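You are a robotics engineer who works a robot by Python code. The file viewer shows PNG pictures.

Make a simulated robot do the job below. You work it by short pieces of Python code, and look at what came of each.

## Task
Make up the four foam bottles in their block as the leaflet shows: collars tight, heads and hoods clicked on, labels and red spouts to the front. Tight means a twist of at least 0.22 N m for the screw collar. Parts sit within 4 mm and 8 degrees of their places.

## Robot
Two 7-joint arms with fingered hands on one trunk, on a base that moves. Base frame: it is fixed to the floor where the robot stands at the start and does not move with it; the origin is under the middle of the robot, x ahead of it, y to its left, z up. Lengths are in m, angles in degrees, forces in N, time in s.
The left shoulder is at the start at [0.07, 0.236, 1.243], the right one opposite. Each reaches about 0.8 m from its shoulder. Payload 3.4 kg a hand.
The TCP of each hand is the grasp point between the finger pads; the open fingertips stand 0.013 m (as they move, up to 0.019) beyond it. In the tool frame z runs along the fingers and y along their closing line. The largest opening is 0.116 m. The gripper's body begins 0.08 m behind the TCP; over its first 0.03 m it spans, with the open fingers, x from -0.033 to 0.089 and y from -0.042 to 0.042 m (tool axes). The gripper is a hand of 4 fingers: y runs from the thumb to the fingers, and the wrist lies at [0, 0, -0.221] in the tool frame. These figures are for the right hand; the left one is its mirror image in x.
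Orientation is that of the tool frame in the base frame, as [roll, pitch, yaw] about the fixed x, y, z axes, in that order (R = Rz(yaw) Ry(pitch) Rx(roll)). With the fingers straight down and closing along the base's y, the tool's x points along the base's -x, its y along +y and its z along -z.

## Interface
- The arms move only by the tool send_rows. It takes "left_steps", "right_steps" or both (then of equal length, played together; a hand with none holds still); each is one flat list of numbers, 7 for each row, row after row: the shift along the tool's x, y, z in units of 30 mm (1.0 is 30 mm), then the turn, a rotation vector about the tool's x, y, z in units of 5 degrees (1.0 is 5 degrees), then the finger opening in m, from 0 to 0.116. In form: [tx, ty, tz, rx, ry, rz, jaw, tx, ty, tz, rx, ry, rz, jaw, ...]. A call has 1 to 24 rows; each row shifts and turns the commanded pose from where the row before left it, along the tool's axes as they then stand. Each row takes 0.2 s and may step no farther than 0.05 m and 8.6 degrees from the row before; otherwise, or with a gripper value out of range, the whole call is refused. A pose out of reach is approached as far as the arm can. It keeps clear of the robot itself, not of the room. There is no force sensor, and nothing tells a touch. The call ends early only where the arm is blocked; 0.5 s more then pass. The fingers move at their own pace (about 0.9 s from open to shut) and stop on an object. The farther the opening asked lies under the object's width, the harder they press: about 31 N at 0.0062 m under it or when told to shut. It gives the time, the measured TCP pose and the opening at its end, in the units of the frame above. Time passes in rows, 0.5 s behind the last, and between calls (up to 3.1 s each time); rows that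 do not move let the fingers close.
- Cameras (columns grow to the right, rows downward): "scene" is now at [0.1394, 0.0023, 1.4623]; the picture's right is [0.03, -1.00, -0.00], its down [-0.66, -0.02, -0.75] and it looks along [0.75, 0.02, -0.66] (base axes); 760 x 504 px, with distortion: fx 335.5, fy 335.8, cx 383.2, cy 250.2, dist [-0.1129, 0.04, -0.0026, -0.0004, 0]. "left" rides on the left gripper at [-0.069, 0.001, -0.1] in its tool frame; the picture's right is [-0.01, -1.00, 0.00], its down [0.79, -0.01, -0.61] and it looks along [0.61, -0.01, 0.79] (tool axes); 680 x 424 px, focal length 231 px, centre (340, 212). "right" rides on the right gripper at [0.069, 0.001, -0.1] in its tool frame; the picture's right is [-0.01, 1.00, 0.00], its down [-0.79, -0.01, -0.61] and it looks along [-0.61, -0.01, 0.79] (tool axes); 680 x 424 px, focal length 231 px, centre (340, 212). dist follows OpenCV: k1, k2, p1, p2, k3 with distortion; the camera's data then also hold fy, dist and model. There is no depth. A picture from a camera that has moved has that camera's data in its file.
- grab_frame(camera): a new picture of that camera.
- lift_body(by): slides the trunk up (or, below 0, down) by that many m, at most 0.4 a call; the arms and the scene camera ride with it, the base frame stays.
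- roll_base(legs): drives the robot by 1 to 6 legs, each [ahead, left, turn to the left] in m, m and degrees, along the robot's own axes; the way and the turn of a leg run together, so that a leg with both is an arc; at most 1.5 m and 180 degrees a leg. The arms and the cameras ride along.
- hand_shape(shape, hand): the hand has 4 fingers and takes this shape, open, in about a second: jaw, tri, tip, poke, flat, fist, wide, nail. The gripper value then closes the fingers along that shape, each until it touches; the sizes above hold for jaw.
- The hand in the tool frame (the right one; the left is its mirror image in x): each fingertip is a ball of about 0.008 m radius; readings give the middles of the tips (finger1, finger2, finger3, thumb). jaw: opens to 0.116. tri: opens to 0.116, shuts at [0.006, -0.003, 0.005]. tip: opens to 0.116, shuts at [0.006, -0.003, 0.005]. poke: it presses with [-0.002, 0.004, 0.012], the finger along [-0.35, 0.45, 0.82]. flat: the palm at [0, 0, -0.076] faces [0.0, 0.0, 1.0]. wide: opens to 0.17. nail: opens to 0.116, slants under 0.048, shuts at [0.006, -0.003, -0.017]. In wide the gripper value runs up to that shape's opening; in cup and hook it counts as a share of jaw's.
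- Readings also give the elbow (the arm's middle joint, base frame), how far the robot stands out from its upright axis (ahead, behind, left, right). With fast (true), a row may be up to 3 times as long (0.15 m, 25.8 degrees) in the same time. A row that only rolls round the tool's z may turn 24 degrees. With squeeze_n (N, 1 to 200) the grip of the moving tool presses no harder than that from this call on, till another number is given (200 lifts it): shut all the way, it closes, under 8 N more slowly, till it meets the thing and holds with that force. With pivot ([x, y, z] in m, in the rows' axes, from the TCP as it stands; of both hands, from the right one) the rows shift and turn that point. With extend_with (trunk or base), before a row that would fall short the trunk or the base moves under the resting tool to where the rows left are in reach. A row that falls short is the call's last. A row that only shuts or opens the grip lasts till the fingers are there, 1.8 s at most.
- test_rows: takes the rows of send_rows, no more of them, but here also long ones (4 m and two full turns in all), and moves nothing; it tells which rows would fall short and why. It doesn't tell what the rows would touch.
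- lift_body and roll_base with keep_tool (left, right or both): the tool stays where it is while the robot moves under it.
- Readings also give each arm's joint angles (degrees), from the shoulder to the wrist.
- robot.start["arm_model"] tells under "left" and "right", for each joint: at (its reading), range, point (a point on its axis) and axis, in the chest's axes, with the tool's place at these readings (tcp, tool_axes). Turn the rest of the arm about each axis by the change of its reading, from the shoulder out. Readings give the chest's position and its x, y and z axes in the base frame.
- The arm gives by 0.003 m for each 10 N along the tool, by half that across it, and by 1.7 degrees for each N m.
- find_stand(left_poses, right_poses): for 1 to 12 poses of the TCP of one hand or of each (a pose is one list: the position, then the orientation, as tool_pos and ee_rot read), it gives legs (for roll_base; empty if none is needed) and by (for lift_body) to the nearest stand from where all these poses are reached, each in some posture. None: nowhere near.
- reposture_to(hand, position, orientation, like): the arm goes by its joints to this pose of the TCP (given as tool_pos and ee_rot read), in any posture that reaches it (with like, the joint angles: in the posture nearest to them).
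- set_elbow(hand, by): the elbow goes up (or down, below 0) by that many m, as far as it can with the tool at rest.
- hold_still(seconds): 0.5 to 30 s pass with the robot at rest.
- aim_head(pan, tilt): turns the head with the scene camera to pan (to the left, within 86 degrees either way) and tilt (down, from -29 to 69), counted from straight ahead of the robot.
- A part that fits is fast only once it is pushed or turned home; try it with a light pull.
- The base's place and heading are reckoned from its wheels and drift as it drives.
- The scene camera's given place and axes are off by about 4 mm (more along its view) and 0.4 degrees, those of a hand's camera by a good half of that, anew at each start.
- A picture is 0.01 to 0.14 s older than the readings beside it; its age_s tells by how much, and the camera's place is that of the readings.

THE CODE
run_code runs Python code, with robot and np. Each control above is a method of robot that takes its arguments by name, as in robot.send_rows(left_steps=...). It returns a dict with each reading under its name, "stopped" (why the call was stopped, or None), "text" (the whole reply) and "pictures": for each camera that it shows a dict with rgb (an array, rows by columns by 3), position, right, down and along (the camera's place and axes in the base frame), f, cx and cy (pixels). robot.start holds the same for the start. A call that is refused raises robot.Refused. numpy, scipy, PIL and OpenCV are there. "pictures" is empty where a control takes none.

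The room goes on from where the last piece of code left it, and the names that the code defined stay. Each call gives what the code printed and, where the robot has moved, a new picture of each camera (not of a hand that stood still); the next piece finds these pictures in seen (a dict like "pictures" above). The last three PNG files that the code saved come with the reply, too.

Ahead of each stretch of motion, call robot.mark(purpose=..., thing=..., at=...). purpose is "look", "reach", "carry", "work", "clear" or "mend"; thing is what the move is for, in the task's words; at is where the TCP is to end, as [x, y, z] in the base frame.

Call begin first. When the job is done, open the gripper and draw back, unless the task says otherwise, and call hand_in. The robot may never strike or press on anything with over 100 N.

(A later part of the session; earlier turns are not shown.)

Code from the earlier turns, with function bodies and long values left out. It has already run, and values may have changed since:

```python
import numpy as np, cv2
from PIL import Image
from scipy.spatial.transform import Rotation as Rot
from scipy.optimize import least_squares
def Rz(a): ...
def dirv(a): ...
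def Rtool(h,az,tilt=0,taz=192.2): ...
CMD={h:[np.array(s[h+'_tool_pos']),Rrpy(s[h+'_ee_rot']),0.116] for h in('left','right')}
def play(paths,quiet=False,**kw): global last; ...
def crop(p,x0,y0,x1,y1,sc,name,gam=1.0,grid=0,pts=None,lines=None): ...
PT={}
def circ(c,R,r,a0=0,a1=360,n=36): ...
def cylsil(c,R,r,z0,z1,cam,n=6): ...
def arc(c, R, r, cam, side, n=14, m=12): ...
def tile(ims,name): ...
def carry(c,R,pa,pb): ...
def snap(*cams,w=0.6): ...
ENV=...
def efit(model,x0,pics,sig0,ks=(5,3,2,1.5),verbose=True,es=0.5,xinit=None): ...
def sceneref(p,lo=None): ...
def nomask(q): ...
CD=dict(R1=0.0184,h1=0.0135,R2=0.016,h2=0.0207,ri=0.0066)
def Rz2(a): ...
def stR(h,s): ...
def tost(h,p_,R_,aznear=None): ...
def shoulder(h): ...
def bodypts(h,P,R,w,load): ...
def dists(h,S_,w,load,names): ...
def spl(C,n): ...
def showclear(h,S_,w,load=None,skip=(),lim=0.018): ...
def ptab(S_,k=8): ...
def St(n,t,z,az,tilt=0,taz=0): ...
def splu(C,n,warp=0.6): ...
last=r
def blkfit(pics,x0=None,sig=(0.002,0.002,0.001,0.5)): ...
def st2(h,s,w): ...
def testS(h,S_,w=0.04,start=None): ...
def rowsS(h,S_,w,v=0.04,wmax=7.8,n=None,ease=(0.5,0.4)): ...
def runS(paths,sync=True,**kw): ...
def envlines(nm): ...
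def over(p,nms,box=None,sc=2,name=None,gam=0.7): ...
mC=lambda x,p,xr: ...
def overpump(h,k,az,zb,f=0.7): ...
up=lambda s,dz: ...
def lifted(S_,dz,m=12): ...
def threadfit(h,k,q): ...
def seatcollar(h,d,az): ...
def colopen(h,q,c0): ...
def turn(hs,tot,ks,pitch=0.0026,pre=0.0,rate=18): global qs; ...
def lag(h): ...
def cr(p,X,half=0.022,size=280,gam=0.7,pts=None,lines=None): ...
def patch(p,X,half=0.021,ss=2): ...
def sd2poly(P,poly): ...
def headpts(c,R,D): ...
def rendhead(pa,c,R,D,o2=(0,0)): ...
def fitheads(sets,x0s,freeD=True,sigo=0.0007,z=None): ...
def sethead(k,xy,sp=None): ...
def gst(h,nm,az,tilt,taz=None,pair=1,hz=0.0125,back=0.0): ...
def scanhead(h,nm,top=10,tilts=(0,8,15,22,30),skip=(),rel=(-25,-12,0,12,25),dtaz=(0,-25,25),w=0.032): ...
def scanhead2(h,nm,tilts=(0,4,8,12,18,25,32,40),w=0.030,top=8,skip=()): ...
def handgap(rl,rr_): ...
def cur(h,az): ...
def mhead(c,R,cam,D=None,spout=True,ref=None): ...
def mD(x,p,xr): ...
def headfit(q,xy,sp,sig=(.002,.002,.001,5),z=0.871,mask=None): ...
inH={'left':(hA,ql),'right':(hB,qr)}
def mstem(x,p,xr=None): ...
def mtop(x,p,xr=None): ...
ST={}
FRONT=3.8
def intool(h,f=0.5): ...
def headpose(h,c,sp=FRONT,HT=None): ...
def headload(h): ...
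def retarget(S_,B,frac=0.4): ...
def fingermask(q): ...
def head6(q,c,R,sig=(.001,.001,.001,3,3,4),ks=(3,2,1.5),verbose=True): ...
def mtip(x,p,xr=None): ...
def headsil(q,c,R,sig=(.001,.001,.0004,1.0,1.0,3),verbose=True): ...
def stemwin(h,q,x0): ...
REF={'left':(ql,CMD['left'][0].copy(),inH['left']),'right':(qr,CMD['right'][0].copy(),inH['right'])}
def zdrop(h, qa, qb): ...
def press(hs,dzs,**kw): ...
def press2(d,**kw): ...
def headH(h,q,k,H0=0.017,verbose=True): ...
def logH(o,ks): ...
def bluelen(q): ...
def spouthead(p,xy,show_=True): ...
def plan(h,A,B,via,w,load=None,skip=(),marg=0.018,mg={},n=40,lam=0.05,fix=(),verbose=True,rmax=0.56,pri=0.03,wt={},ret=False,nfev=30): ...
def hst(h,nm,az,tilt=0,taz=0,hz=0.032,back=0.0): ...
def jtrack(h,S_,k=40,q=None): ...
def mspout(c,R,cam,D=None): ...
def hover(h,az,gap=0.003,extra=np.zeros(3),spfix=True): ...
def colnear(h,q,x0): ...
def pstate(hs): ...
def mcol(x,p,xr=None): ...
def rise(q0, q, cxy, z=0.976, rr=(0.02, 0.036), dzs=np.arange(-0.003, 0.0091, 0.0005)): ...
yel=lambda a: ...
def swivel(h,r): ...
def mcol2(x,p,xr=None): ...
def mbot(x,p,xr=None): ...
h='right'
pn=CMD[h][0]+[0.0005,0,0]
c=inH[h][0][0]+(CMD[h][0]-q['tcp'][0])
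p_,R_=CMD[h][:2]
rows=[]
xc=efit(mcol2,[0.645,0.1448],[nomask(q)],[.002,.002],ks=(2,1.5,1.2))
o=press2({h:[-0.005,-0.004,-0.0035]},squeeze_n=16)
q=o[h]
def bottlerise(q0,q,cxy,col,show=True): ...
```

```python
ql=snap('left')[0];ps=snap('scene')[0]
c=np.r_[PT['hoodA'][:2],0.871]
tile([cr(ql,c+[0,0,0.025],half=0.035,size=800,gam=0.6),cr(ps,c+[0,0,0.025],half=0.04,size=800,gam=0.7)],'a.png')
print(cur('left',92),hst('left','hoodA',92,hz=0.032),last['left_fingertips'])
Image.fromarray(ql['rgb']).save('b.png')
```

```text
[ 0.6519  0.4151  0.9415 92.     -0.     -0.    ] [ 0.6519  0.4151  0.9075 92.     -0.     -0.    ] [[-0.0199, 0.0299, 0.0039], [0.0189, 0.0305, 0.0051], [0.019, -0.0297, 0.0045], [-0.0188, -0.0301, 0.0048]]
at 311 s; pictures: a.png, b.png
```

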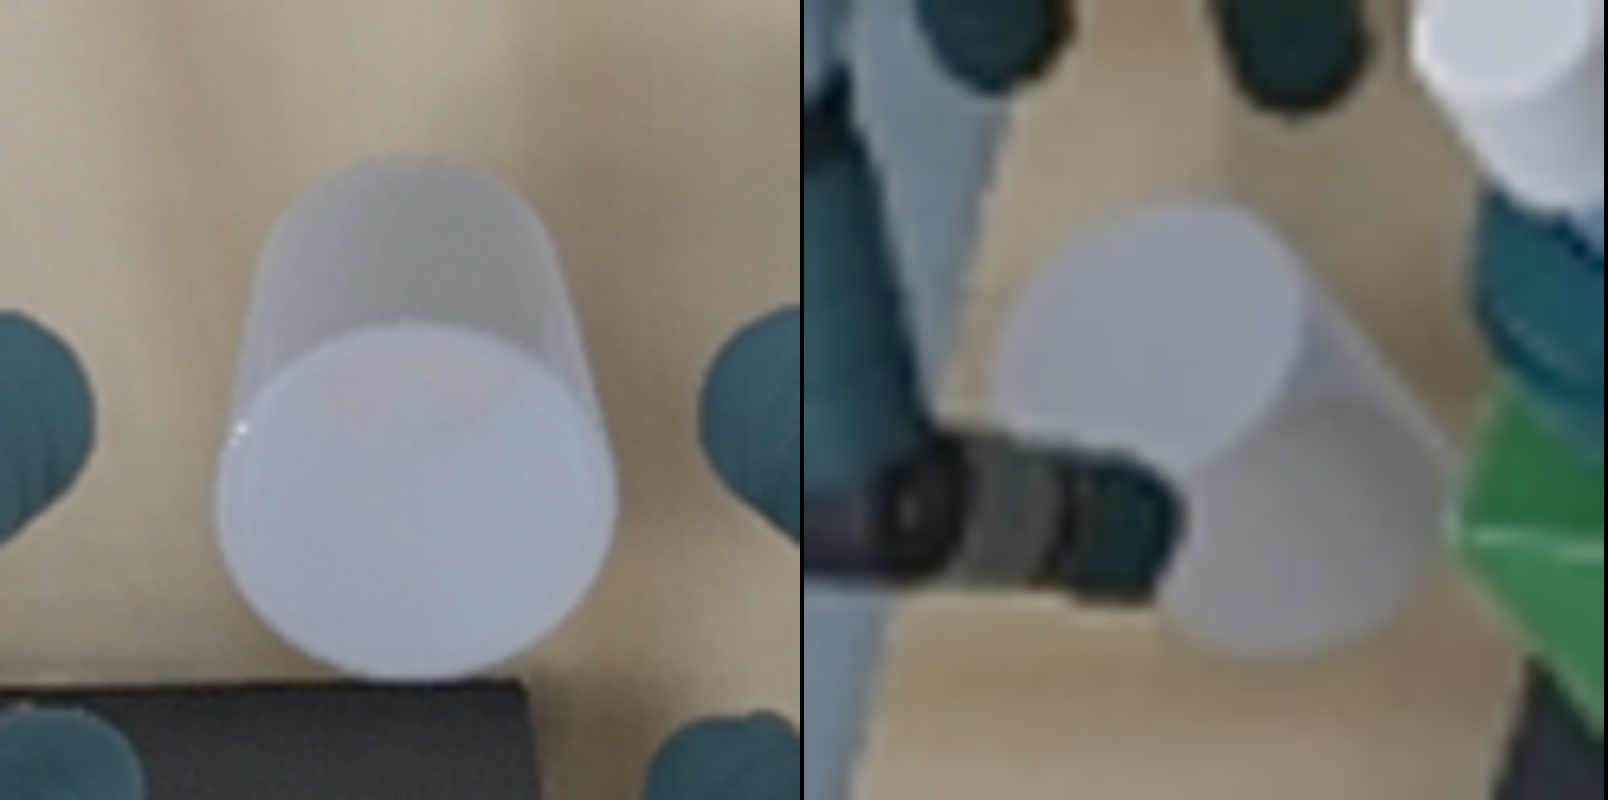

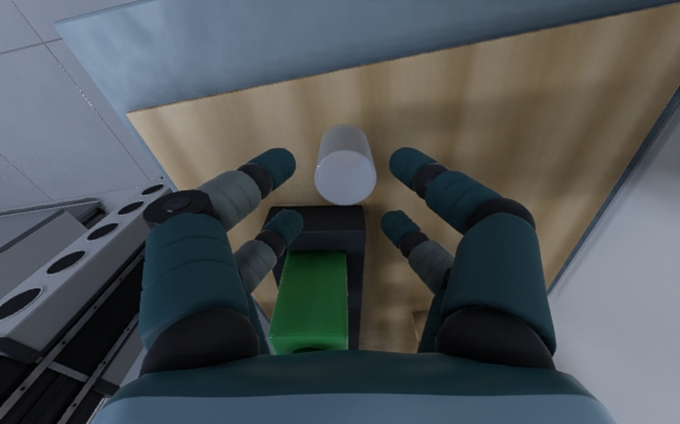

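```python
def mhood(c,R,p,r=0.018,H=0.046,rt=None,top='full'):
    cam=p['position'];z=R[:,2];rt=rt or r
    L=[arc(c,R,r,cam,1,14,8),arc(c+z*H,R,rt,cam,-1,16,0)]+cylsil(c,R,r,0.003,H*0.5,cam,5)+cylsil(c,R,rt,H*0.6,H-0.003,cam,4)
    if top=='full': L.append(arc(c+z*H,R,rt-0.0003,cam,1,12,20))
    return L
md=lambda x,p,xr:mhood(np.r_[x[:2],x[5]],np.eye(3),p,x[2],x[3],x[4])
x=efit(md,np.r_[PT['hoodA'][:2],0.018,0.046,0.018,0.871],[ql],[.003,.003,.001,.003,.001,.0007],ks=(4,3,2,1.5))
im1=cr(ql,c+[0,0,0.025],half=0.035,size=700,gam=0.6,pts=np.vstack([a for a,b in md(x,ql,0)]))
xA=x.copy()
ims=[im1]
try: ps2=sceneref(ps)
except Exception as e: print(e);ps2=ps
print(type(ps2))
tile(ims,'a.png')
```

```text
fit [0.6527 0.4149 0.0185 0.0469 0.0186 0.8711] 
 sd [0.0001 0.0004 0.0002 0.0005 0.0001 0.0007] n 65 med res px 0.15
cam corr scene [-0.2 -0.2  2.5] [ 0.02 -0.02 -0.04]
<class 'dict'>
at 311 s; pictures: a.png
```

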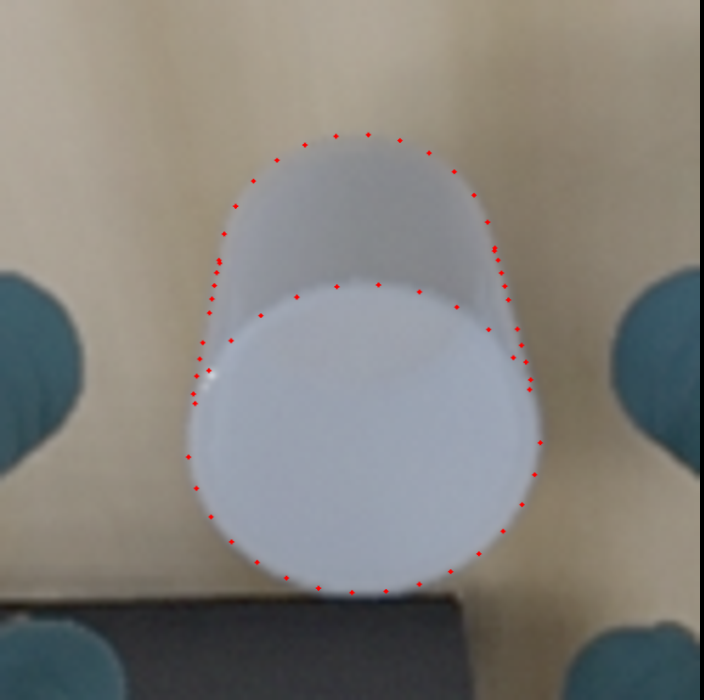

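```python
HO=dict(r=0.0185,H=0.047)
def sethood(k,xy): PT[k][:2]=xy;ENV[k]=[('cyl',np.r_[xy,0.871+HO['H']/2],HO['r'],HO['H']/2)]
sethood('hoodA',xA[:2])
for k in 'BCD': sethood('hood'+k,PT['hood'+k][:2].copy())
c3=np.array([0.6448,0.1448])
ENV['H3']=[('cyl',np.r_[c3,1.0325],0.009,0.0105),('box',np.r_[c3,1.0365]+Rz(FRONT)@[0.011,0,0],Rz(FRONT),np.array([0.0045]*3))]
h='right'
for az in(40,55,70,85,100):
    for ti,ta in((0,0),(8,120)):
        s=hst(h,'hoodD',az,ti,ta,hz=0.033);print(az,ti,end=' ');showclear(h,s[None],0.046,None,skip=('hoodD',),lim=0.04)
A0=cur(h,-9);A1=up(A0,-0.003);A2=up(A1,0.035)
GD=hst(h,'hoodD',60,hz=0.033);HVD=up(GD,0.034)
via=[up(A2,0.015)+np.r_[0.005,-0.04,0,4,0,0],St(0.64,-0.2,1.075,15),St(0.64,-0.42,1.02,42),up(HVD,0.035)+np.r_[0,0.025,0,-4,0,0]]
S1,C1_=plan(h,A2,HVD,via,0.046,ret=True,marg=0.03);ptab(S1,8)
full=np.vstack([A1[None],S1,GD[None]]);testS(h,full);Q=jtrack(h,full)
```

```text
40 0 right clear: sidewall/finger 14@0, table/tip 24@0, sidewall/palm 31@0, sidewall/tip 34@0, table/finger 35@0, sidewall/wrist 39@0 | reach max 0.434
40 8 right clear: table/tip 19@0, sidewall/finger 21@0, table/finger 29@0, sidewall/tip 34@0 | reach max 0.408
55 0 right clear: sidewall/finger 18@0, table/tip 24@0, sidewall/palm 31@0, sidewall/tip 35@0, table/finger 35@0, sidewall/backbox 38@0, sidewall/wrist 39@0 | reach max 0.434
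55 8 right clear: table/tip 19@0, sidewall/finger 25@0, table/finger 29@0, sidewall/tip 35@0 | reach max 0.408
70 0 right clear: table/tip 24@0, sidewall/finger 25@0, sidewall/backbox 31@0, sidewall/palm 34@0, table/finger 35@0, sidewall/tip 38@0, sidewall/wrist 39@0 | reach max 0.434
70 8 right clear: table/tip 19@0, table/finger 29@0, sidewall/finger 32@0, sidewall/tip 38@0 | reach max 0.408
85 0 right clear: table/tip 24@0, sidewall/backbox 26@0, table/finger 35@0, sidewall/finger 35@0, sidewall/palm 38@0, sidewall/wrist 39@0 | reach max 0.434
85 8 right clear: table/tip 19@0, table/finger 30@0 | reach max 0.408
100 0 right clear: table/tip 24@0, sidewall/backbox 24@0, table/finger 35@0, sidewall/wrist 39@0 | reach max 0.434
100 8 right clear: table/tip 20@0, table/finger 30@0 | reach max 0.408
right clear: all free | reach max 0.426
   nt [0.641 0.014 1.074] az -12 tilt 3.7 taz -145
   nt [ 0.641 -0.067  1.087] az -0 tilt 4.4 taz -133
   nt [ 0.64  -0.151  1.076] az 10 tilt 4.0 taz -128
   nt [ 0.64  -0.233  1.058] az 20 tilt 3.3 taz -126
   nt [ 0.64  -0.317  1.034] az 31 tilt 2.4 taz -127
   nt [ 0.641 -0.398  1.008] az 40 tilt 1.5 taz -132
   nt [ 0.642 -0.477  0.98 ] az 50 tilt 0.7 taz -150
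   nt [ 0.642 -0.557  0.942] az 60 tilt 0.0 taz 0
right every row is in reach
right fingertips at the last pose, as now bent (base frame): [[0.765, -0.399, 0.904], [0.739, -0.428, 0.907], [0.729, -0.422, 0.907], [0.741, -0.385, 0.904]]
right q min [  83.   15. -104.   95.  -93.   69. -138.] max [100.  99. -87. 135. -82.  90.  30.] end [  83.   95. -104.   95.  -91.   69. -138.] elbow t [-0.526 -0.296] z min 1.240 err 0.0002
at 311 s; pictures: scene
```

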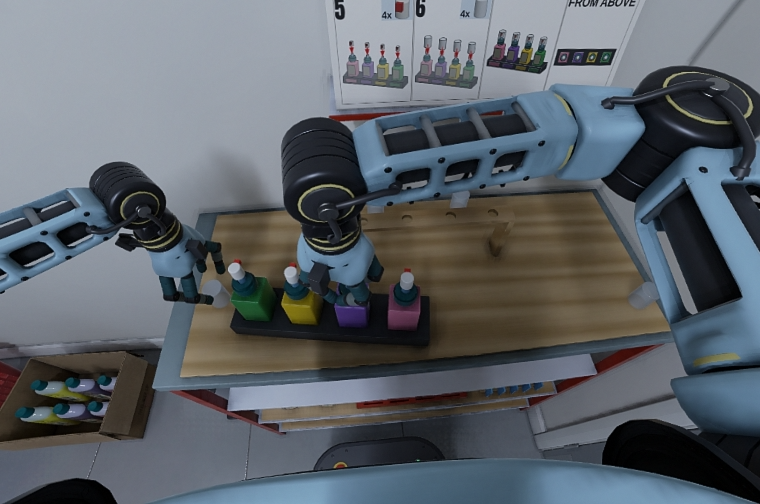

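```python
h='right'
GD=hst(h,'hoodD',65,hz=0.033);HVD=up(GD,0.034);S1=retarget(S1,HVD,0.8)
robot.mark(purpose='clear',thing='head on the purple bottle',at=[float(x) for x in A2[:3]])
play({h:[list(st2(h,A1,0.008)),list(st2(h,A1,0.034))]},quiet=True)
print(last['right_opening'])
robot.mark(purpose='reach',thing='hood for the pink bottle',at=[float(x) for x in HVD[:3]])
Sx=np.vstack([np.linspace(A1,A2,12)[:-1],S1])
runS({h:(Sx,[0.034,0.04,0.046,0.046,0.046],[0.025,0.04,0.045,0.045,0.04,0.025])},squeeze_n=200)
q=snap('right')[0]
mh=lambda x,p,xr:mhood(x[:3],np.eye(3),p,HO['r'],HO['H'])
xD=efit(mh,np.r_[PT['hoodD'][:2],0.871],[q],[.005,.005,.0007],ks=(8,5,3,2,1.5))
p=snap('scene')[0]
tile([cr(q,xD+[0,0,0.025],half=0.035,size=600,gam=0.6,pts=np.vstack([a for a,b in mh(xD,q,0)])),crop(p,215,245,435,335,6,None,0.8)],'a.png')
```

```text
0.0347
right pos [ 0.744  -0.4079  0.9416] nt [ 0.641  -0.5559  0.9416] err mm [-1.4  0.6 -0.9] rot err [ 0.14 -0.18  0.1 ] open 0.0466 q [82.1, 98.5, -96.6, 97.9, -90.8, 75.2, -143.4] elbow nt [ 0.3471 -0.5279  1.2411]
t 317.4 stopped None chest [0.2869, 0.0469, 1.2414]
fit [ 0.7472 -0.4099  0.8713] 
 sd [0.0001 0.0001 0.0003] n 62 med res px 0.15
at 317 s; pictures: scene, right, a.png
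```

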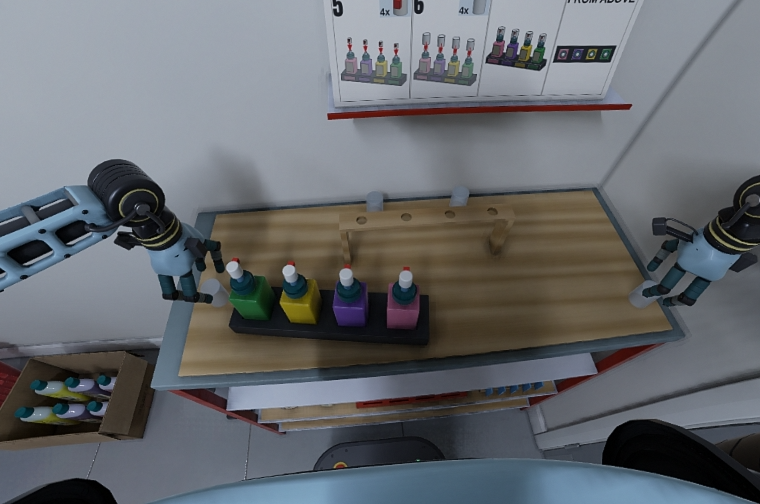

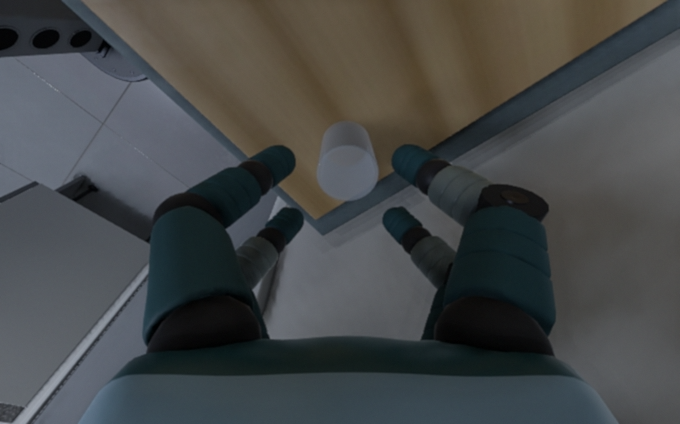

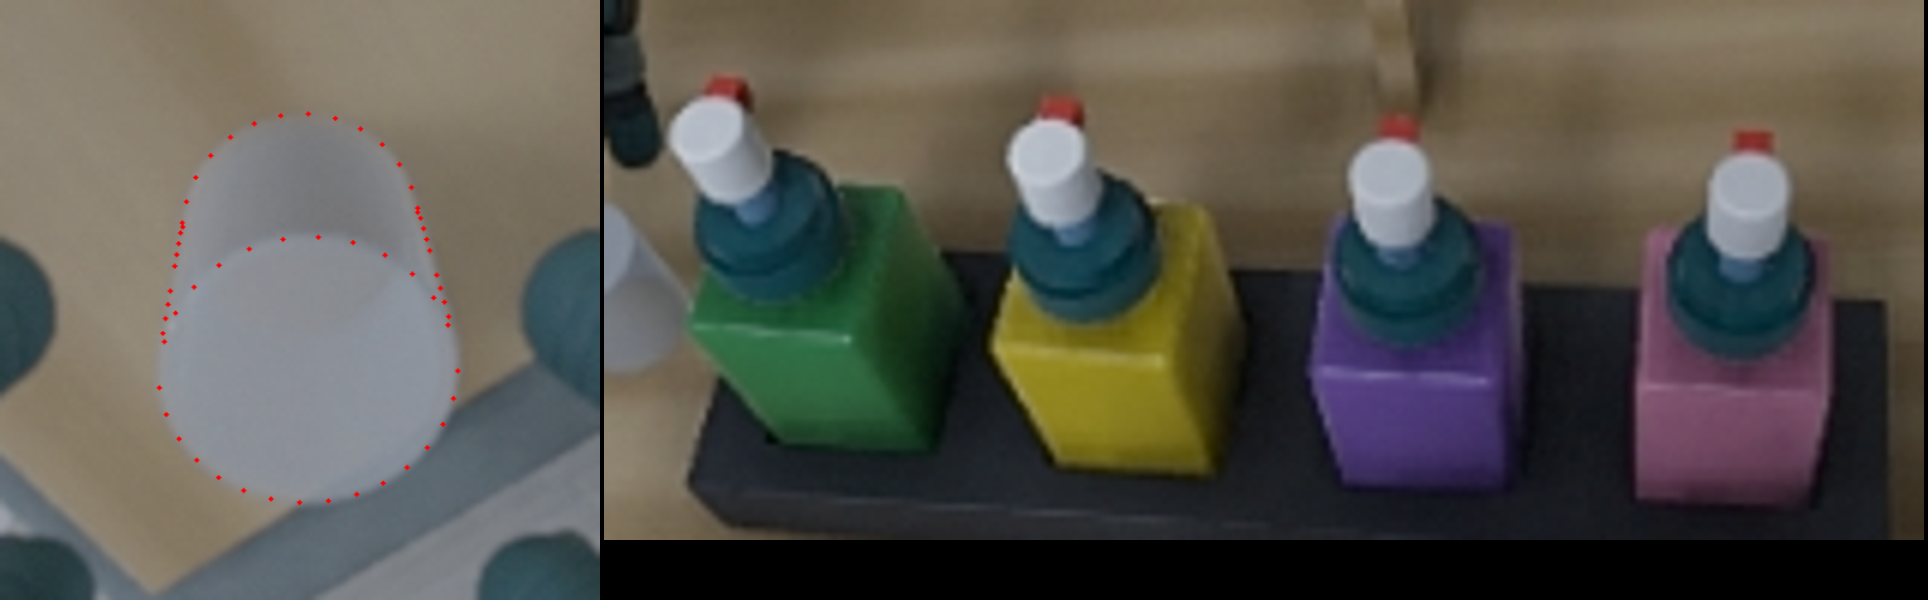

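```python
qD=q;ps2=sceneref(p)
ims=[];BT={}
for k in(1,2,3,4):
    def md(x,p,xr):
        c=x[:3];R=Rot.from_rotvec(np.radians([x[5],x[6],0])).as_matrix();z=R[:,2];cam=p['position'];hb=c+z*x[3];Rh=R@Rz(x[4])
        return [arc(c,R,CD['R2'],cam,-1,14,-5)[0:2],arc(c-z*CD['h2'],R,CD['R1'],cam,1,14,10),arc(c-z*0.0072,R,CD['R1'],cam,1,12,20)]+cylsil(c,R,CD['R1'],-0.019,-0.008,cam,3)+mhead(hb,Rh,cam)+mspout(hb,Rh,cam)
    x=efit(md,np.r_[ST[k][:2],1.0065,0.015,FRONT,0,0],[nomask(ps2)],[.002,.002,.001,.002,8,.5,.5],ks=(2,1.5,1.2,1),verbose=False);BT[k]=x
    print(k,np.round(x,4));ims.append(cr(ps2,x[:3]+[0,0,0.01],half=0.032,size=480,pts=np.vstack([a for a,b in md(x,ps2,0)])))
tile(ims,'a.png')
qq=o['right'];ims=[]
for k in(2,4):
    hh,im=head6(nomask(qq),np.r_[ST[k][:2]+[0.002,0],1.0215],Rz(FRONT),sig=(.002,.002,.002,1,1,5));ims.append(im)
tile(ims,'b.png')
```

```text
cam corr scene [-0.2 -0.2  2.2] [ 0.02 -0.02 -0.04]
1 [0.6309 0.3128 1.0068 0.0147 4.5802 0.1664 0.1059]
2 [ 0.6365  0.2286  1.0067  0.0134  5.3398  0.3791 -0.3113]
3 [ 0.6411  0.1455  1.0068  0.0141 -0.2652 -0.3211 -0.5481]
4 [ 0.6478  0.0612  1.0068  0.0146  0.7393 -0.0814 -0.4313]
head [0.639  0.2278 1.0207] tilt [-0.8  0.5] spout 7.2 in tool [ -0.9 -80.6  11.5]
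head [0.6497 0.061  1.0195] tilt [ 0.7 -0.6] spout -0.1 in tool [44.8 80.4  7.6]
at 317 s; pictures: a.png, b.png
```

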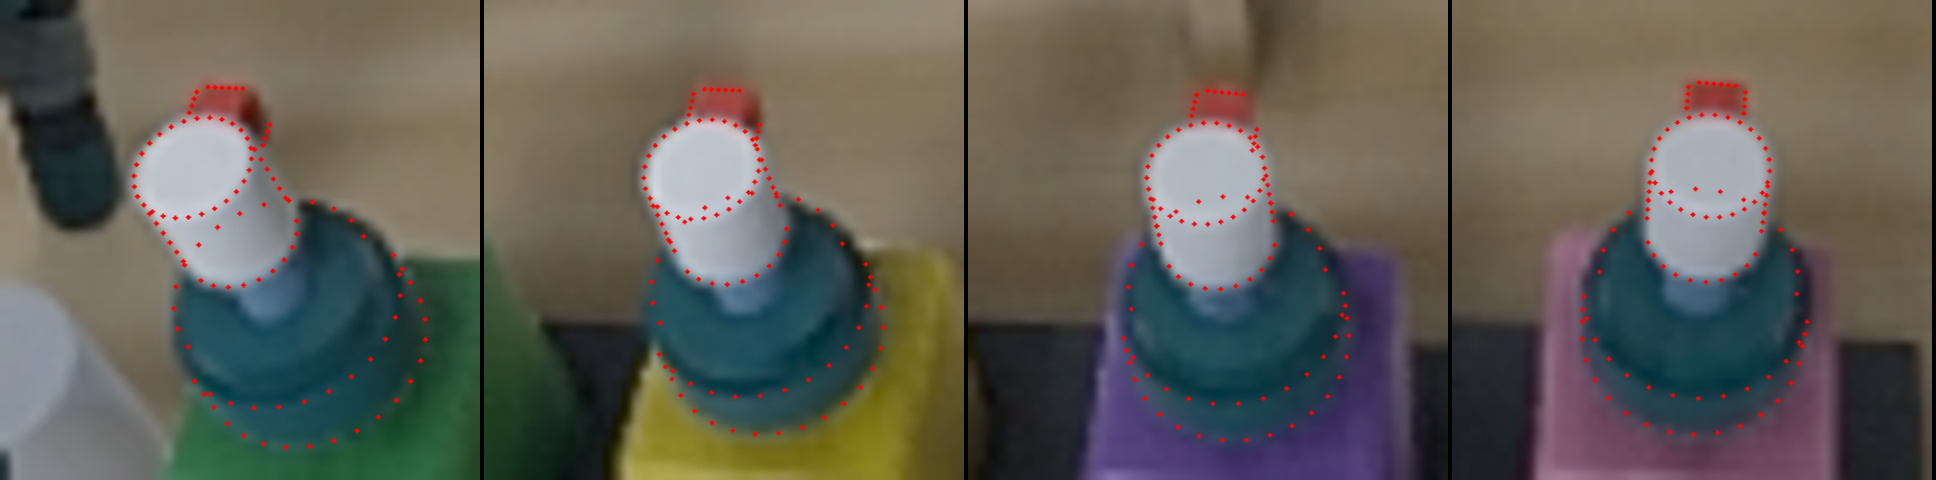

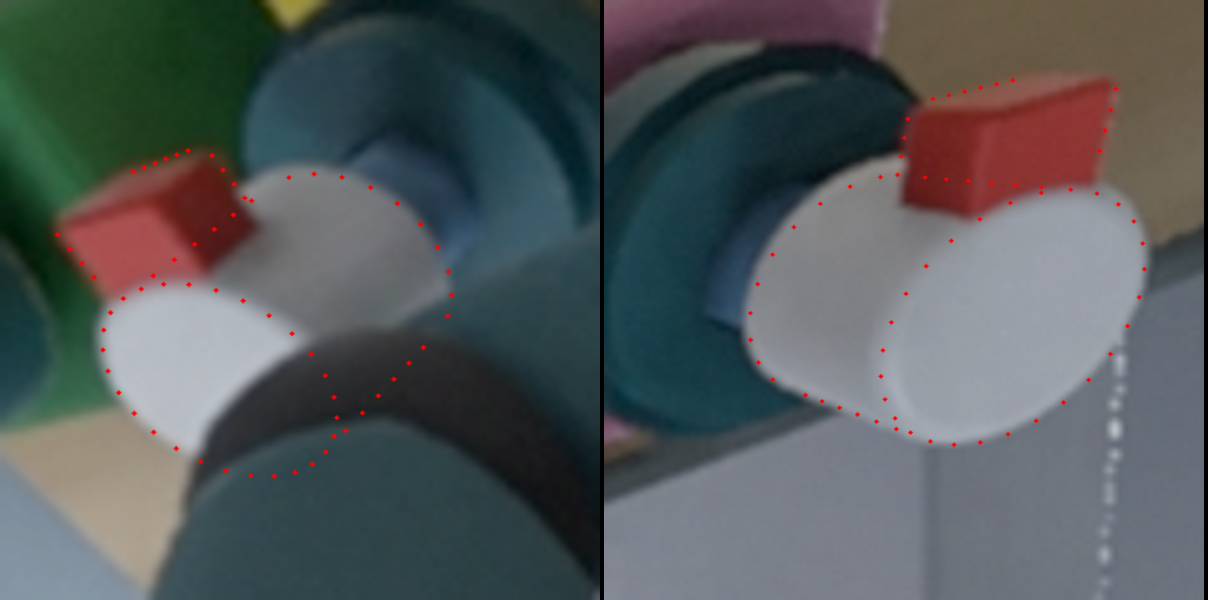

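```python
sethood('hoodD',xD[:2])
GA=hst('left','hoodA',92,hz=0.033);GD=hst('right','hoodD',65,hz=0.033)
# take out the camera/readings offset: aim by what each camera saw relative to its own tool
GA[:2]+=(CMD['left'][0]-ql['tcp'][0])[:2];GD[:2]+=(CMD['right'][0]-qD['tcp'][0])[:2]
P_={}
for h,G,az in(('left',GA,92),('right',GD,65)):
    A=cur(h,az);M=(A+G)/2;M[:2]=G[:2];S_=splu(np.array([A,M,G]),20,0);showclear(h,S_,0.044,lim=0.015);P_[h]=(S_,[0.046,0.042,0.036],[0.016,0.016,0.01])
robot.mark(purpose='reach',thing='hoods for the green and the pink bottle',at=[float(v) for v in GD[:3]])
runS(P_)
ims=[];HG={}
for h,k in(('left','hoodA'),('right','hoodD')):
    q=snap(h)[0];x=efit(mh,np.r_[PT[k][:2],0.871],[fingermask(q)],[.002,.002,.0007],ks=(4,3,2,1.5));HG[h]=(x,q)
    print(h,'hood axis in tool',np.round((x+[0,0,0.033]-q['tcp'][0])@q['tcp'][1]*1000,1),'tips mean',np.round(np.mean(last[h+'_fingertips'],0)*1000,1))
    ims.append(cr(q,x+[0,0,0.025],half=0.04,size=700,gam=0.6,pts=np.vstack([a for a,b in mh(x,q,0)])))
tile(ims,'a.png')
```

```text
left clear: hoodA/tip 8@95, hoodA/finger 12@95 | reach max 0.389
right clear: hoodD/tip 8@95, hoodD/finger 12@95 | reach max 0.436
left pos [0.6512 0.4146 0.9088] nt [0.7241 0.2676 0.9088] err mm [-2.4  0.1  0.3] rot err [-0.1  0.1  0.1] open 0.0351 q [71.5, 64.7, -88.2, 108.3, -102.2, 78.4, 34.6] elbow nt [0.4916 0.4573 1.2008]
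right pos [ 0.7476 -0.4116  0.9082] nt [ 0.6437 -0.5603  0.9082] err mm [-0.4 -1.4 -0.3] rot err [ 0.14 -0.18  0.1 ] open 0.036 q [78.9, 95.7, -99.4, 94.6, -90.4, 69.2, -144.0] elbow nt [ 0.3552 -0.5262  1.2373]
t 318.7 stopped None chest [0.287, 0.0469, 1.2414]
fit [0.6526 0.4163 0.8713] 
 sd [0.0001 0.0001 0.0002] n 57 med res px 0.16
left hood axis in tool [-1.7 -0.2  4.3] tips mean [-0.1  0.1  5.2]
fit [ 0.7472 -0.4096  0.8713] 
 sd [0.0001 0.0001 0.0002] n 56 med res px 0.12
right hood axis in tool [ 0.7 -0.9  4.5] tips mean [-0.1  0.2  4.9]
at 319 s; pictures: scene, right, left, a.png
```

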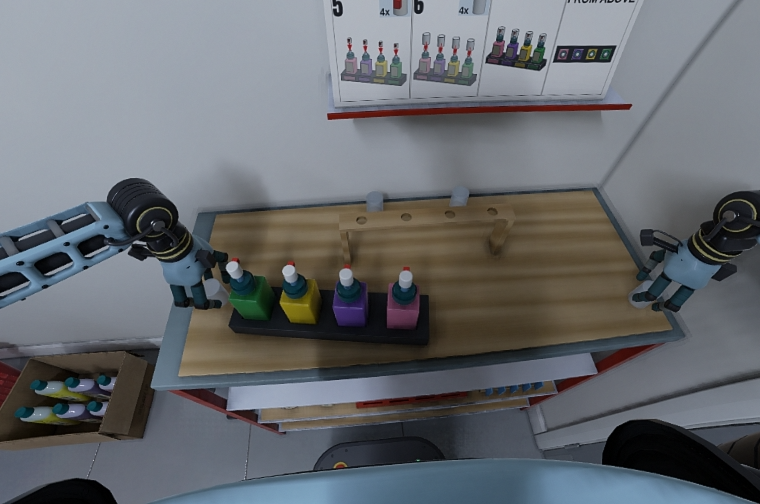

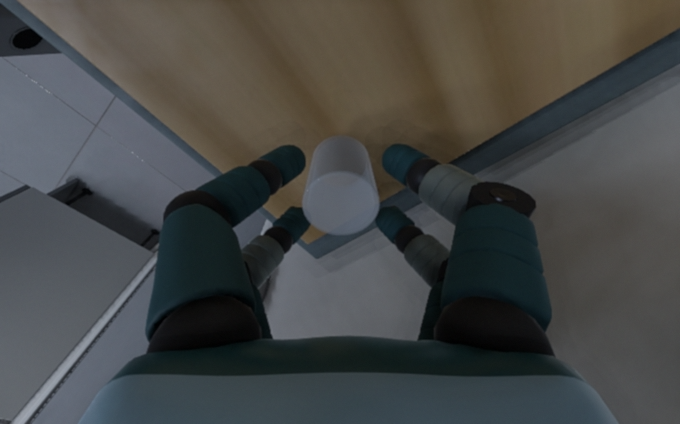

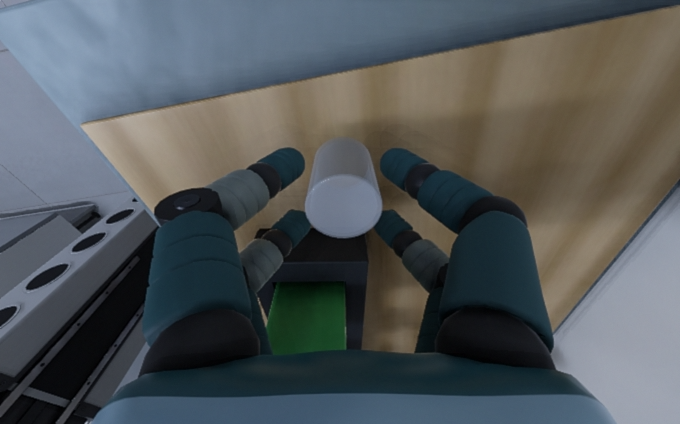

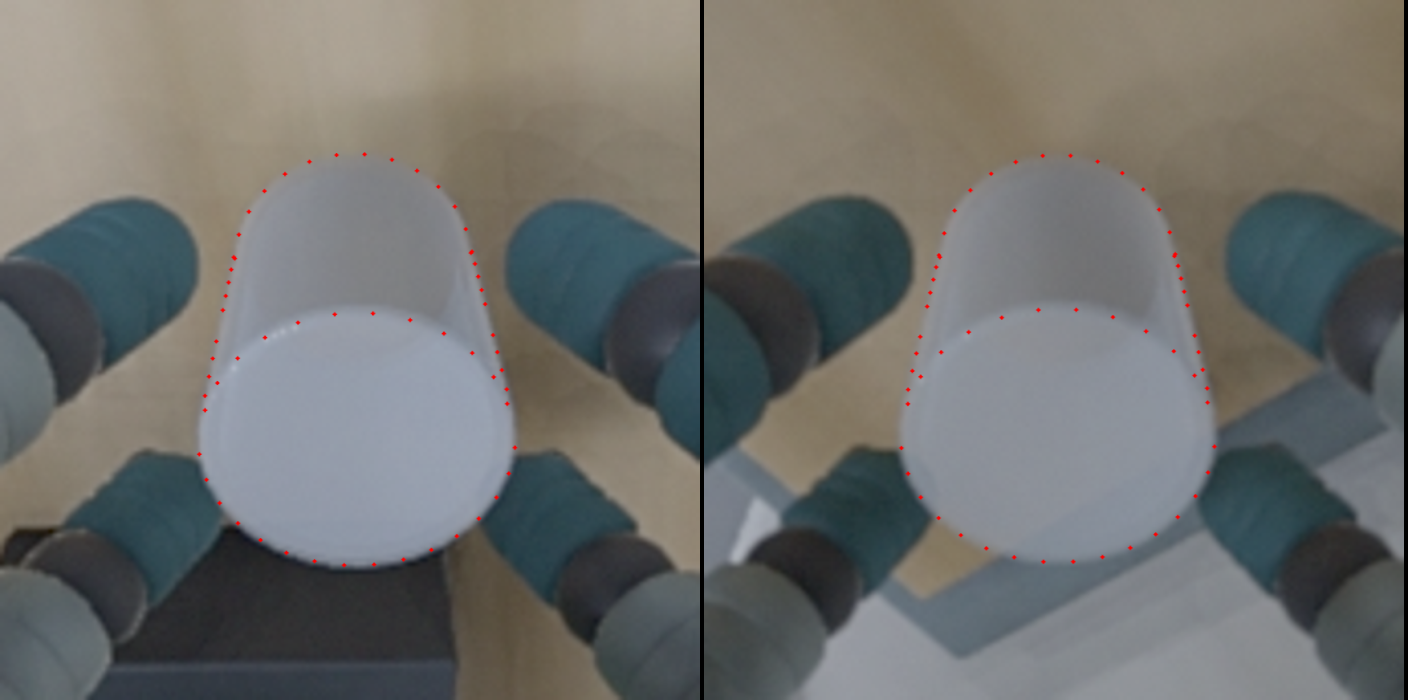

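```python
P_={}
for h,d in(('left',[-0.001,0,0]),('right',[0.0004,-0.0006,0])):
    p_,R_=CMD[h][:2];p_=p_+R_@np.array(d);P_[h]=[[p_,R_,0.028],[p_,R_,0.0155]]
play(P_,squeeze_n=200)
def hood6(q,c,R,sig=(.001,.001,.001,2,2),ks=(3,2,1.5),verbose=True,mask=fingermask):
    po=lambda x:(c+x[:3],Rot.from_rotvec(np.radians([x[3],x[4],0])).as_matrix()@R)
    md=lambda x,p,xr:mhood(*po(x),p,HO['r'],HO['H'])
    x=efit(md,np.zeros(5),[mask(q)],sig,ks=ks,verbose=False);c2,R2=po(x)
    if verbose: print('hood foot',np.round(c2,4),'tilt',np.round(np.degrees(R2[:2,2]),1),'in tool',np.round((c2+R2[:,2]*0.033-q['tcp'][0])@q['tcp'][1]*1000,1))
    return (c2,R2),cr(q,c2+[0,0,0.022],half=0.036,size=650,gam=0.6,pts=np.vstack([a for a,b in md(x,q,0)]))
ims=[];inO={}
for h in('left','right'):
    q=snap(h)[0];hh,im=hood6(q,HG[h][0],np.eye(3),sig=(.002,.002,.0007,1,1));inO[h]=(hh,q);ims.append(im);print(last[h+'_fingertips'])
tile(ims,'a.png')
```

```text
left pos [0.6511 0.4151 0.9085] nt [0.7241 0.2681 0.9085] err mm [-2.5 -0.4  0. ] rot err [-0.2   0.09  0.1 ] open 0.0218 q [71.5, 64.8, -88.2, 108.3, -102.2, 78.3, 34.5] elbow nt [0.4916 0.4573 1.2008]
right pos [ 0.7474 -0.4111  0.9084] nt [ 0.6436 -0.5598  0.9084] err mm [-0.2 -1.5 -0.1] rot err [ 0.14 -0.18  0.1 ] open 0.0213 q [78.9, 95.8, -99.4, 94.8, -90.5, 69.2, -143.9] elbow nt [ 0.3552 -0.5262  1.2373]
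t 320.2 stopped None chest [0.287, 0.0469, 1.2414]
hood foot [0.6529 0.4171 0.8727] tilt [-0.4  0.2] in tool [-1.8 -0.5  2.9]
[[-0.0184, 0.0119, 0.0019], [0.019, 0.0109, 0.0018], [0.0186, -0.0135, 0.0019], [-0.019, -0.0131, 0.002]]
hood foot [ 0.7474 -0.4086  0.8735] tilt [0.3 0.2] in tool [ 1.4 -0.6  2.4]
[[0.019, 0.0129, 0.0022], [-0.0192, 0.0107, 0.0016], [-0.0184, -0.0134, 0.0022], [0.0204, -0.0136, 0.0023]]
at 320 s; pictures: scene, right, left, a.png
```

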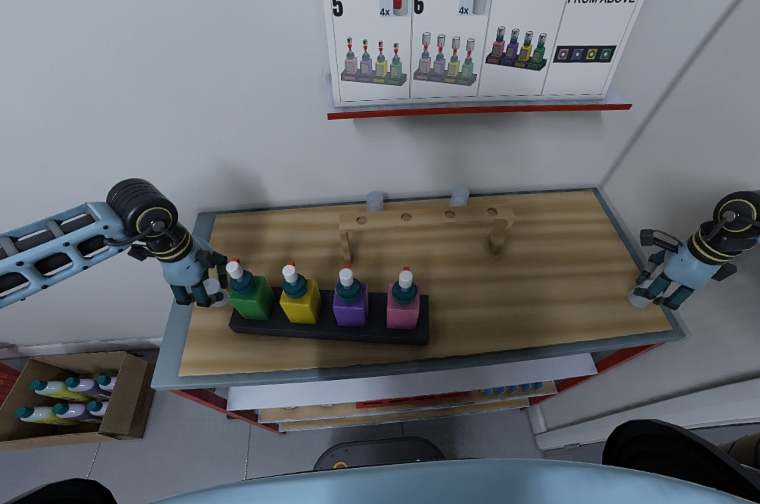

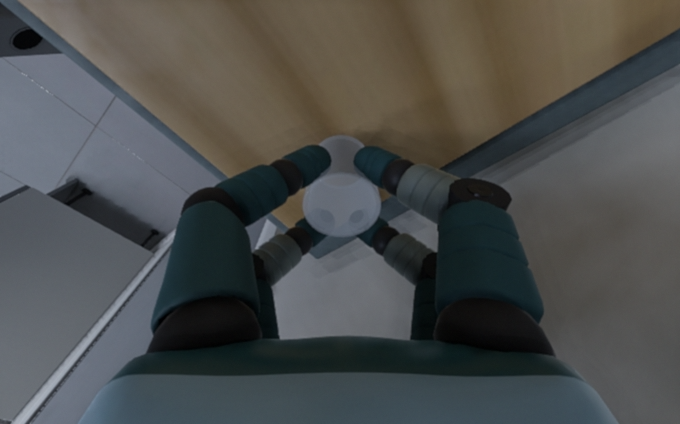

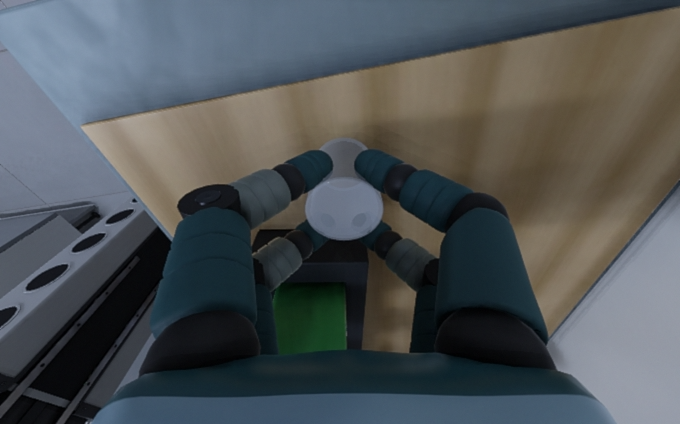

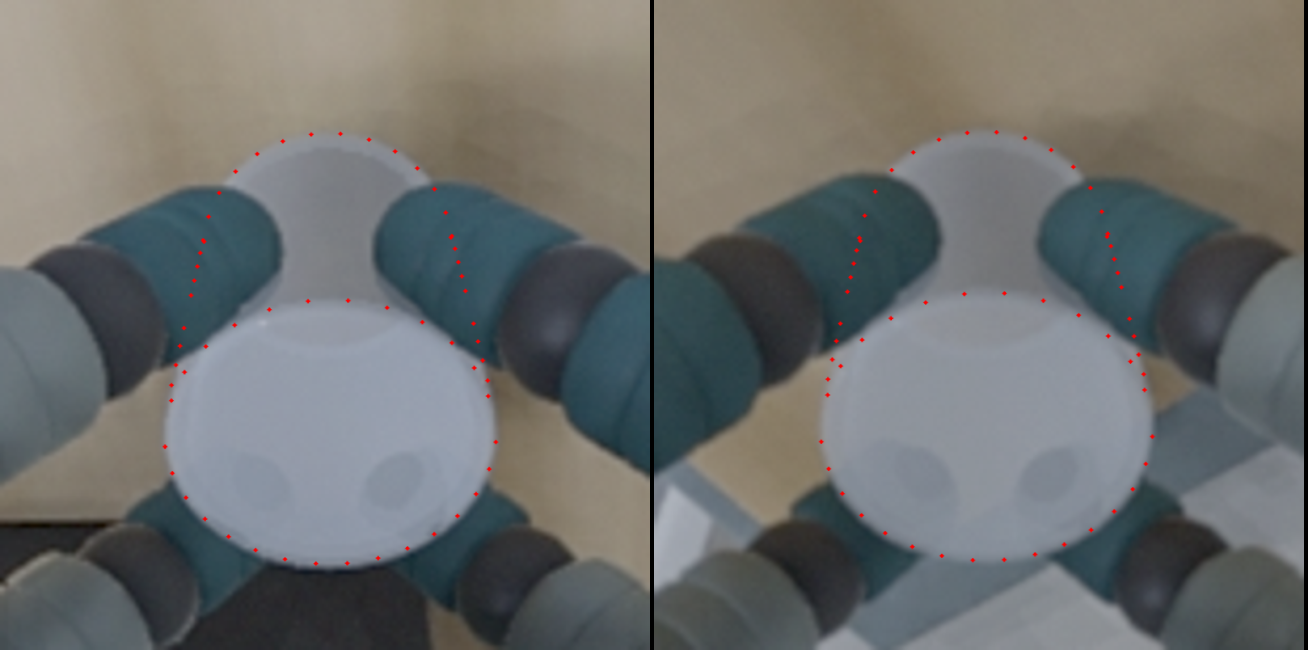

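```python
def hoodtool(h,f=0.5):
    (c,R),q=inO[h];z=R[:,2]*f+np.array([0,0,1.])*(1-f);z/=np.linalg.norm(z);mid=c+R[:,2]*0.025;R=Rot.from_rotvec(np.cross([0,0,1.],z)).as_matrix();c=mid-z*0.025
    return (c-q['tcp'][0])@q['tcp'][1],q['tcp'][1].T@R
OIN={h:hoodtool(h) for h in('left','right')}
def hoodload(h):
    c,R=OIN[h];return np.vstack([circ(c+R[:,2]*z,R,HO['r'],n=12)[0] for z in(0,0.023,0.047)])
def hoodstate(h,foot,az,R0=None):
    # tool state that holds the hood upright with its foot at 'foot'
    c,R=OIN[h];R0=Rtool(h,az) if R0 is None else R0;z=R0@R[:,2];Q=Rot.from_rotvec(np.cross(z,[0,0,1.])/max(1e-9,np.linalg.norm(np.cross(z,[0,0,1.])))*np.arccos(np.clip(z[2],-1,1))).as_matrix();Rn=Q@R0
    return tost(h,np.array(foot)-Rn@c,Rn,az)
AX={1:np.array([0.6333,0.3133]),2:np.array([0.639,0.2287]),3:np.array([0.6437,0.1452]),4:np.array([0.6498,0.061])}
for k in('hoodA','hoodD'): ENV.pop(k,None)
PP={}
h='left';A=cur(h,92);B=hoodstate(h,np.r_[AX[1]+0.003*dirv(FRONT)[:2],1.050],92)
via=[up(A,0.06),np.r_[A[0]-0.003,A[1]-0.012,1.05,92,0,0],np.r_[(A[:2]+B[:2])/2,1.105,92,0,0]]
PP[h]=plan(h,A,B,via,0.02,hoodload(h),marg=0.02);ptab(PP[h],7);testS(h,PP[h],0.0155)
h='right';A=cur(h,65);B=hoodstate(h,np.r_[AX[4]+0.003*dirv(FRONT)[:2],1.050],60)
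via=[up(A,0.04)+np.r_[0,0.008,0,0,0,0],St(0.642,-0.42,1.03,64),St(0.645,-0.22,1.10,62),up(B,0.018)+np.r_[0,-0.04,0,0,0,0]]
PP[h]=plan(h,A,B,via,0.02,hoodload(h),marg=0.025);ptab(PP[h],7);testS(h,PP[h],0.0155);jtrack(h,PP[h])
n=max(len(rowsS(h,PP[h],0.0155,[0.02,0.04,0.045,0.04,0.02])) for h in PP);print(n)
handgap(*[rowsS(h,PP[h],0.0155,[0.02,0.04,0.045,0.04,0.02],n=n) for h in('left','right')])
```

```text
left clear: table/load 1@0, H1/load 9@99 | reach max 0.390
   nt [0.727 0.268 0.908] az 92 tilt 0.0 taz 0
   nt [0.724 0.259 0.946] az 92 tilt 0.1 taz -111
   nt [0.721 0.249 0.984] az 92 tilt 0.2 taz -114
   nt [0.718 0.237 1.022] az 92 tilt 0.2 taz -122
   nt [0.713 0.222 1.059] az 92 tilt 0.1 taz -149
   nt [0.705 0.202 1.092] az 92 tilt 0.2 taz 111
   nt [0.687 0.17  1.086] az 92 tilt 0.2 taz -5
left every row is in reach
left fingertips at the last pose, as now bent (base frame): [[0.621, 0.331, 1.084], [0.623, 0.293, 1.084], [0.647, 0.294, 1.084], [0.645, 0.331, 1.084]]
right clear: table/load 1@0, H4/load 9@99 | reach max 0.435
   nt [ 0.644 -0.558  0.908] az 65 tilt 0.0 taz 0
   nt [ 0.646 -0.483  0.945] az 64 tilt 0.3 taz -112
   nt [ 0.648 -0.404  0.981] az 63 tilt 0.5 taz -112
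   nt [ 0.65  -0.325  1.016] az 62 tilt 0.8 taz -112
   nt [ 0.651 -0.244  1.05 ] az 61 tilt 1.0 taz -113
   nt [ 0.653 -0.163  1.08 ] az 60 tilt 1.2 taz -115
   nt [ 0.65  -0.08   1.085] az 60 tilt 0.3 taz -157
right every row is in reach
right fingertips at the last pose, as now bent (base frame): [[0.671, 0.069, 1.083], [0.651, 0.037, 1.083], [0.63, 0.049, 1.083], [0.648, 0.084, 1.083]]
right q min [  79.   34.  -99.   94.  -94.   70. -144.] max [ 97.  97. -83. 131. -80.  96. -52.] end [ 97.  34. -84. 119. -81.  96. -52.] elbow t [-0.526 -0.379] z min 1.236 err 0.0000
17
hand gap mm [687 666 641 611 577 538 497 454 409 364 321 278 237 198 164 135 126]
at 320 s; pictures: scene
```

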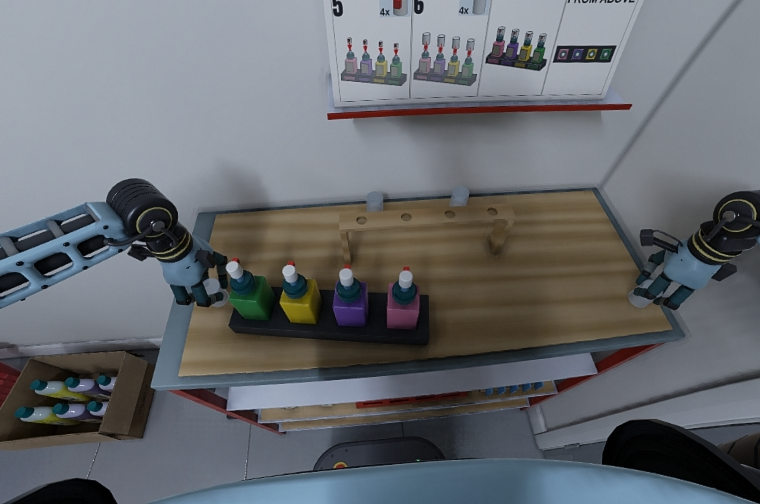

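```python
PP['right']=lifted(PP['right'],0.012,25)
robot.mark(purpose='carry',thing='hoods to the green and the pink bottle',at=[float(v) for v in PP['right'][-1][:3]])
runS({h:(PP[h],0.0155,[0.02,0.04,0.045,0.04,0.02]) for h in PP})
ims=[];KB={'left':1,'right':4}
def mcolR(x,p,xr=None):
    c=np.r_[x[:2],1.0068];cam=p['position'];I=np.eye(3)
    return [arc(c,I,CD['R2']+0.0003,cam,1,14,25),arc(c-[0,0,0.0072],I,CD['R1'],cam,1,18,15),arc(c-[0,0,CD['h2']],I,CD['R1'],cam,1,12,25)]
for h in('left','right'):
    q=snap(h)[0];hh,im=hood6(q,*carry(*inO[h][0],inO[h][1],q),sig=(.0005,.0005,.001,1,1));inO[h]=(hh,q)
    ims.append(crop(q,290,85,400,250,6,None,0.6))
    ims.append(crop(q,290,85,400,250,6,None,0.6,pts=np.vstack([a for a,b in mcolR(AX[KB[h]],q)+mhood(*hh,q,HO['r'],HO['H'])[:2]])))
tile(ims[:2],'a.png');tile(ims[2:],'b.png')
```

```text
left pos [0.6333 0.3133 1.0859] nt [0.6852 0.1724 1.0859] err mm [-2.5  1.6 -0. ] rot err [-0.12 -0.12  0.1 ] open 0.0209 q [89.1, 55.3, -76.6, 120.6, -83.9, 101.1, 55.7] elbow nt [0.5345 0.4302 1.2475]
right pos [0.651  0.0596 1.0857] nt [ 0.6489 -0.0793  1.0857] err mm [-1.6 -0.1  0.3] rot err [ 0.08 -0.18 -0.  ] open 0.021 q [100.4, 34.4, -87.6, 120.0, -79.1, 92.7, -51.6] elbow nt [ 0.5956 -0.3812  1.2866]
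t 325.1 stopped None chest [0.2875, 0.0485, 1.2435]
hood foot [0.6356 0.3141 1.0503] tilt [0.  0.6] in tool [-1.8 -0.7  2.7]
hood foot [0.652  0.0615 1.0506] tilt [0.4 1.1] in tool [ 2.2 -0.8  2.3]
at 325 s; pictures: scene, right, left, a.png, b.png
```

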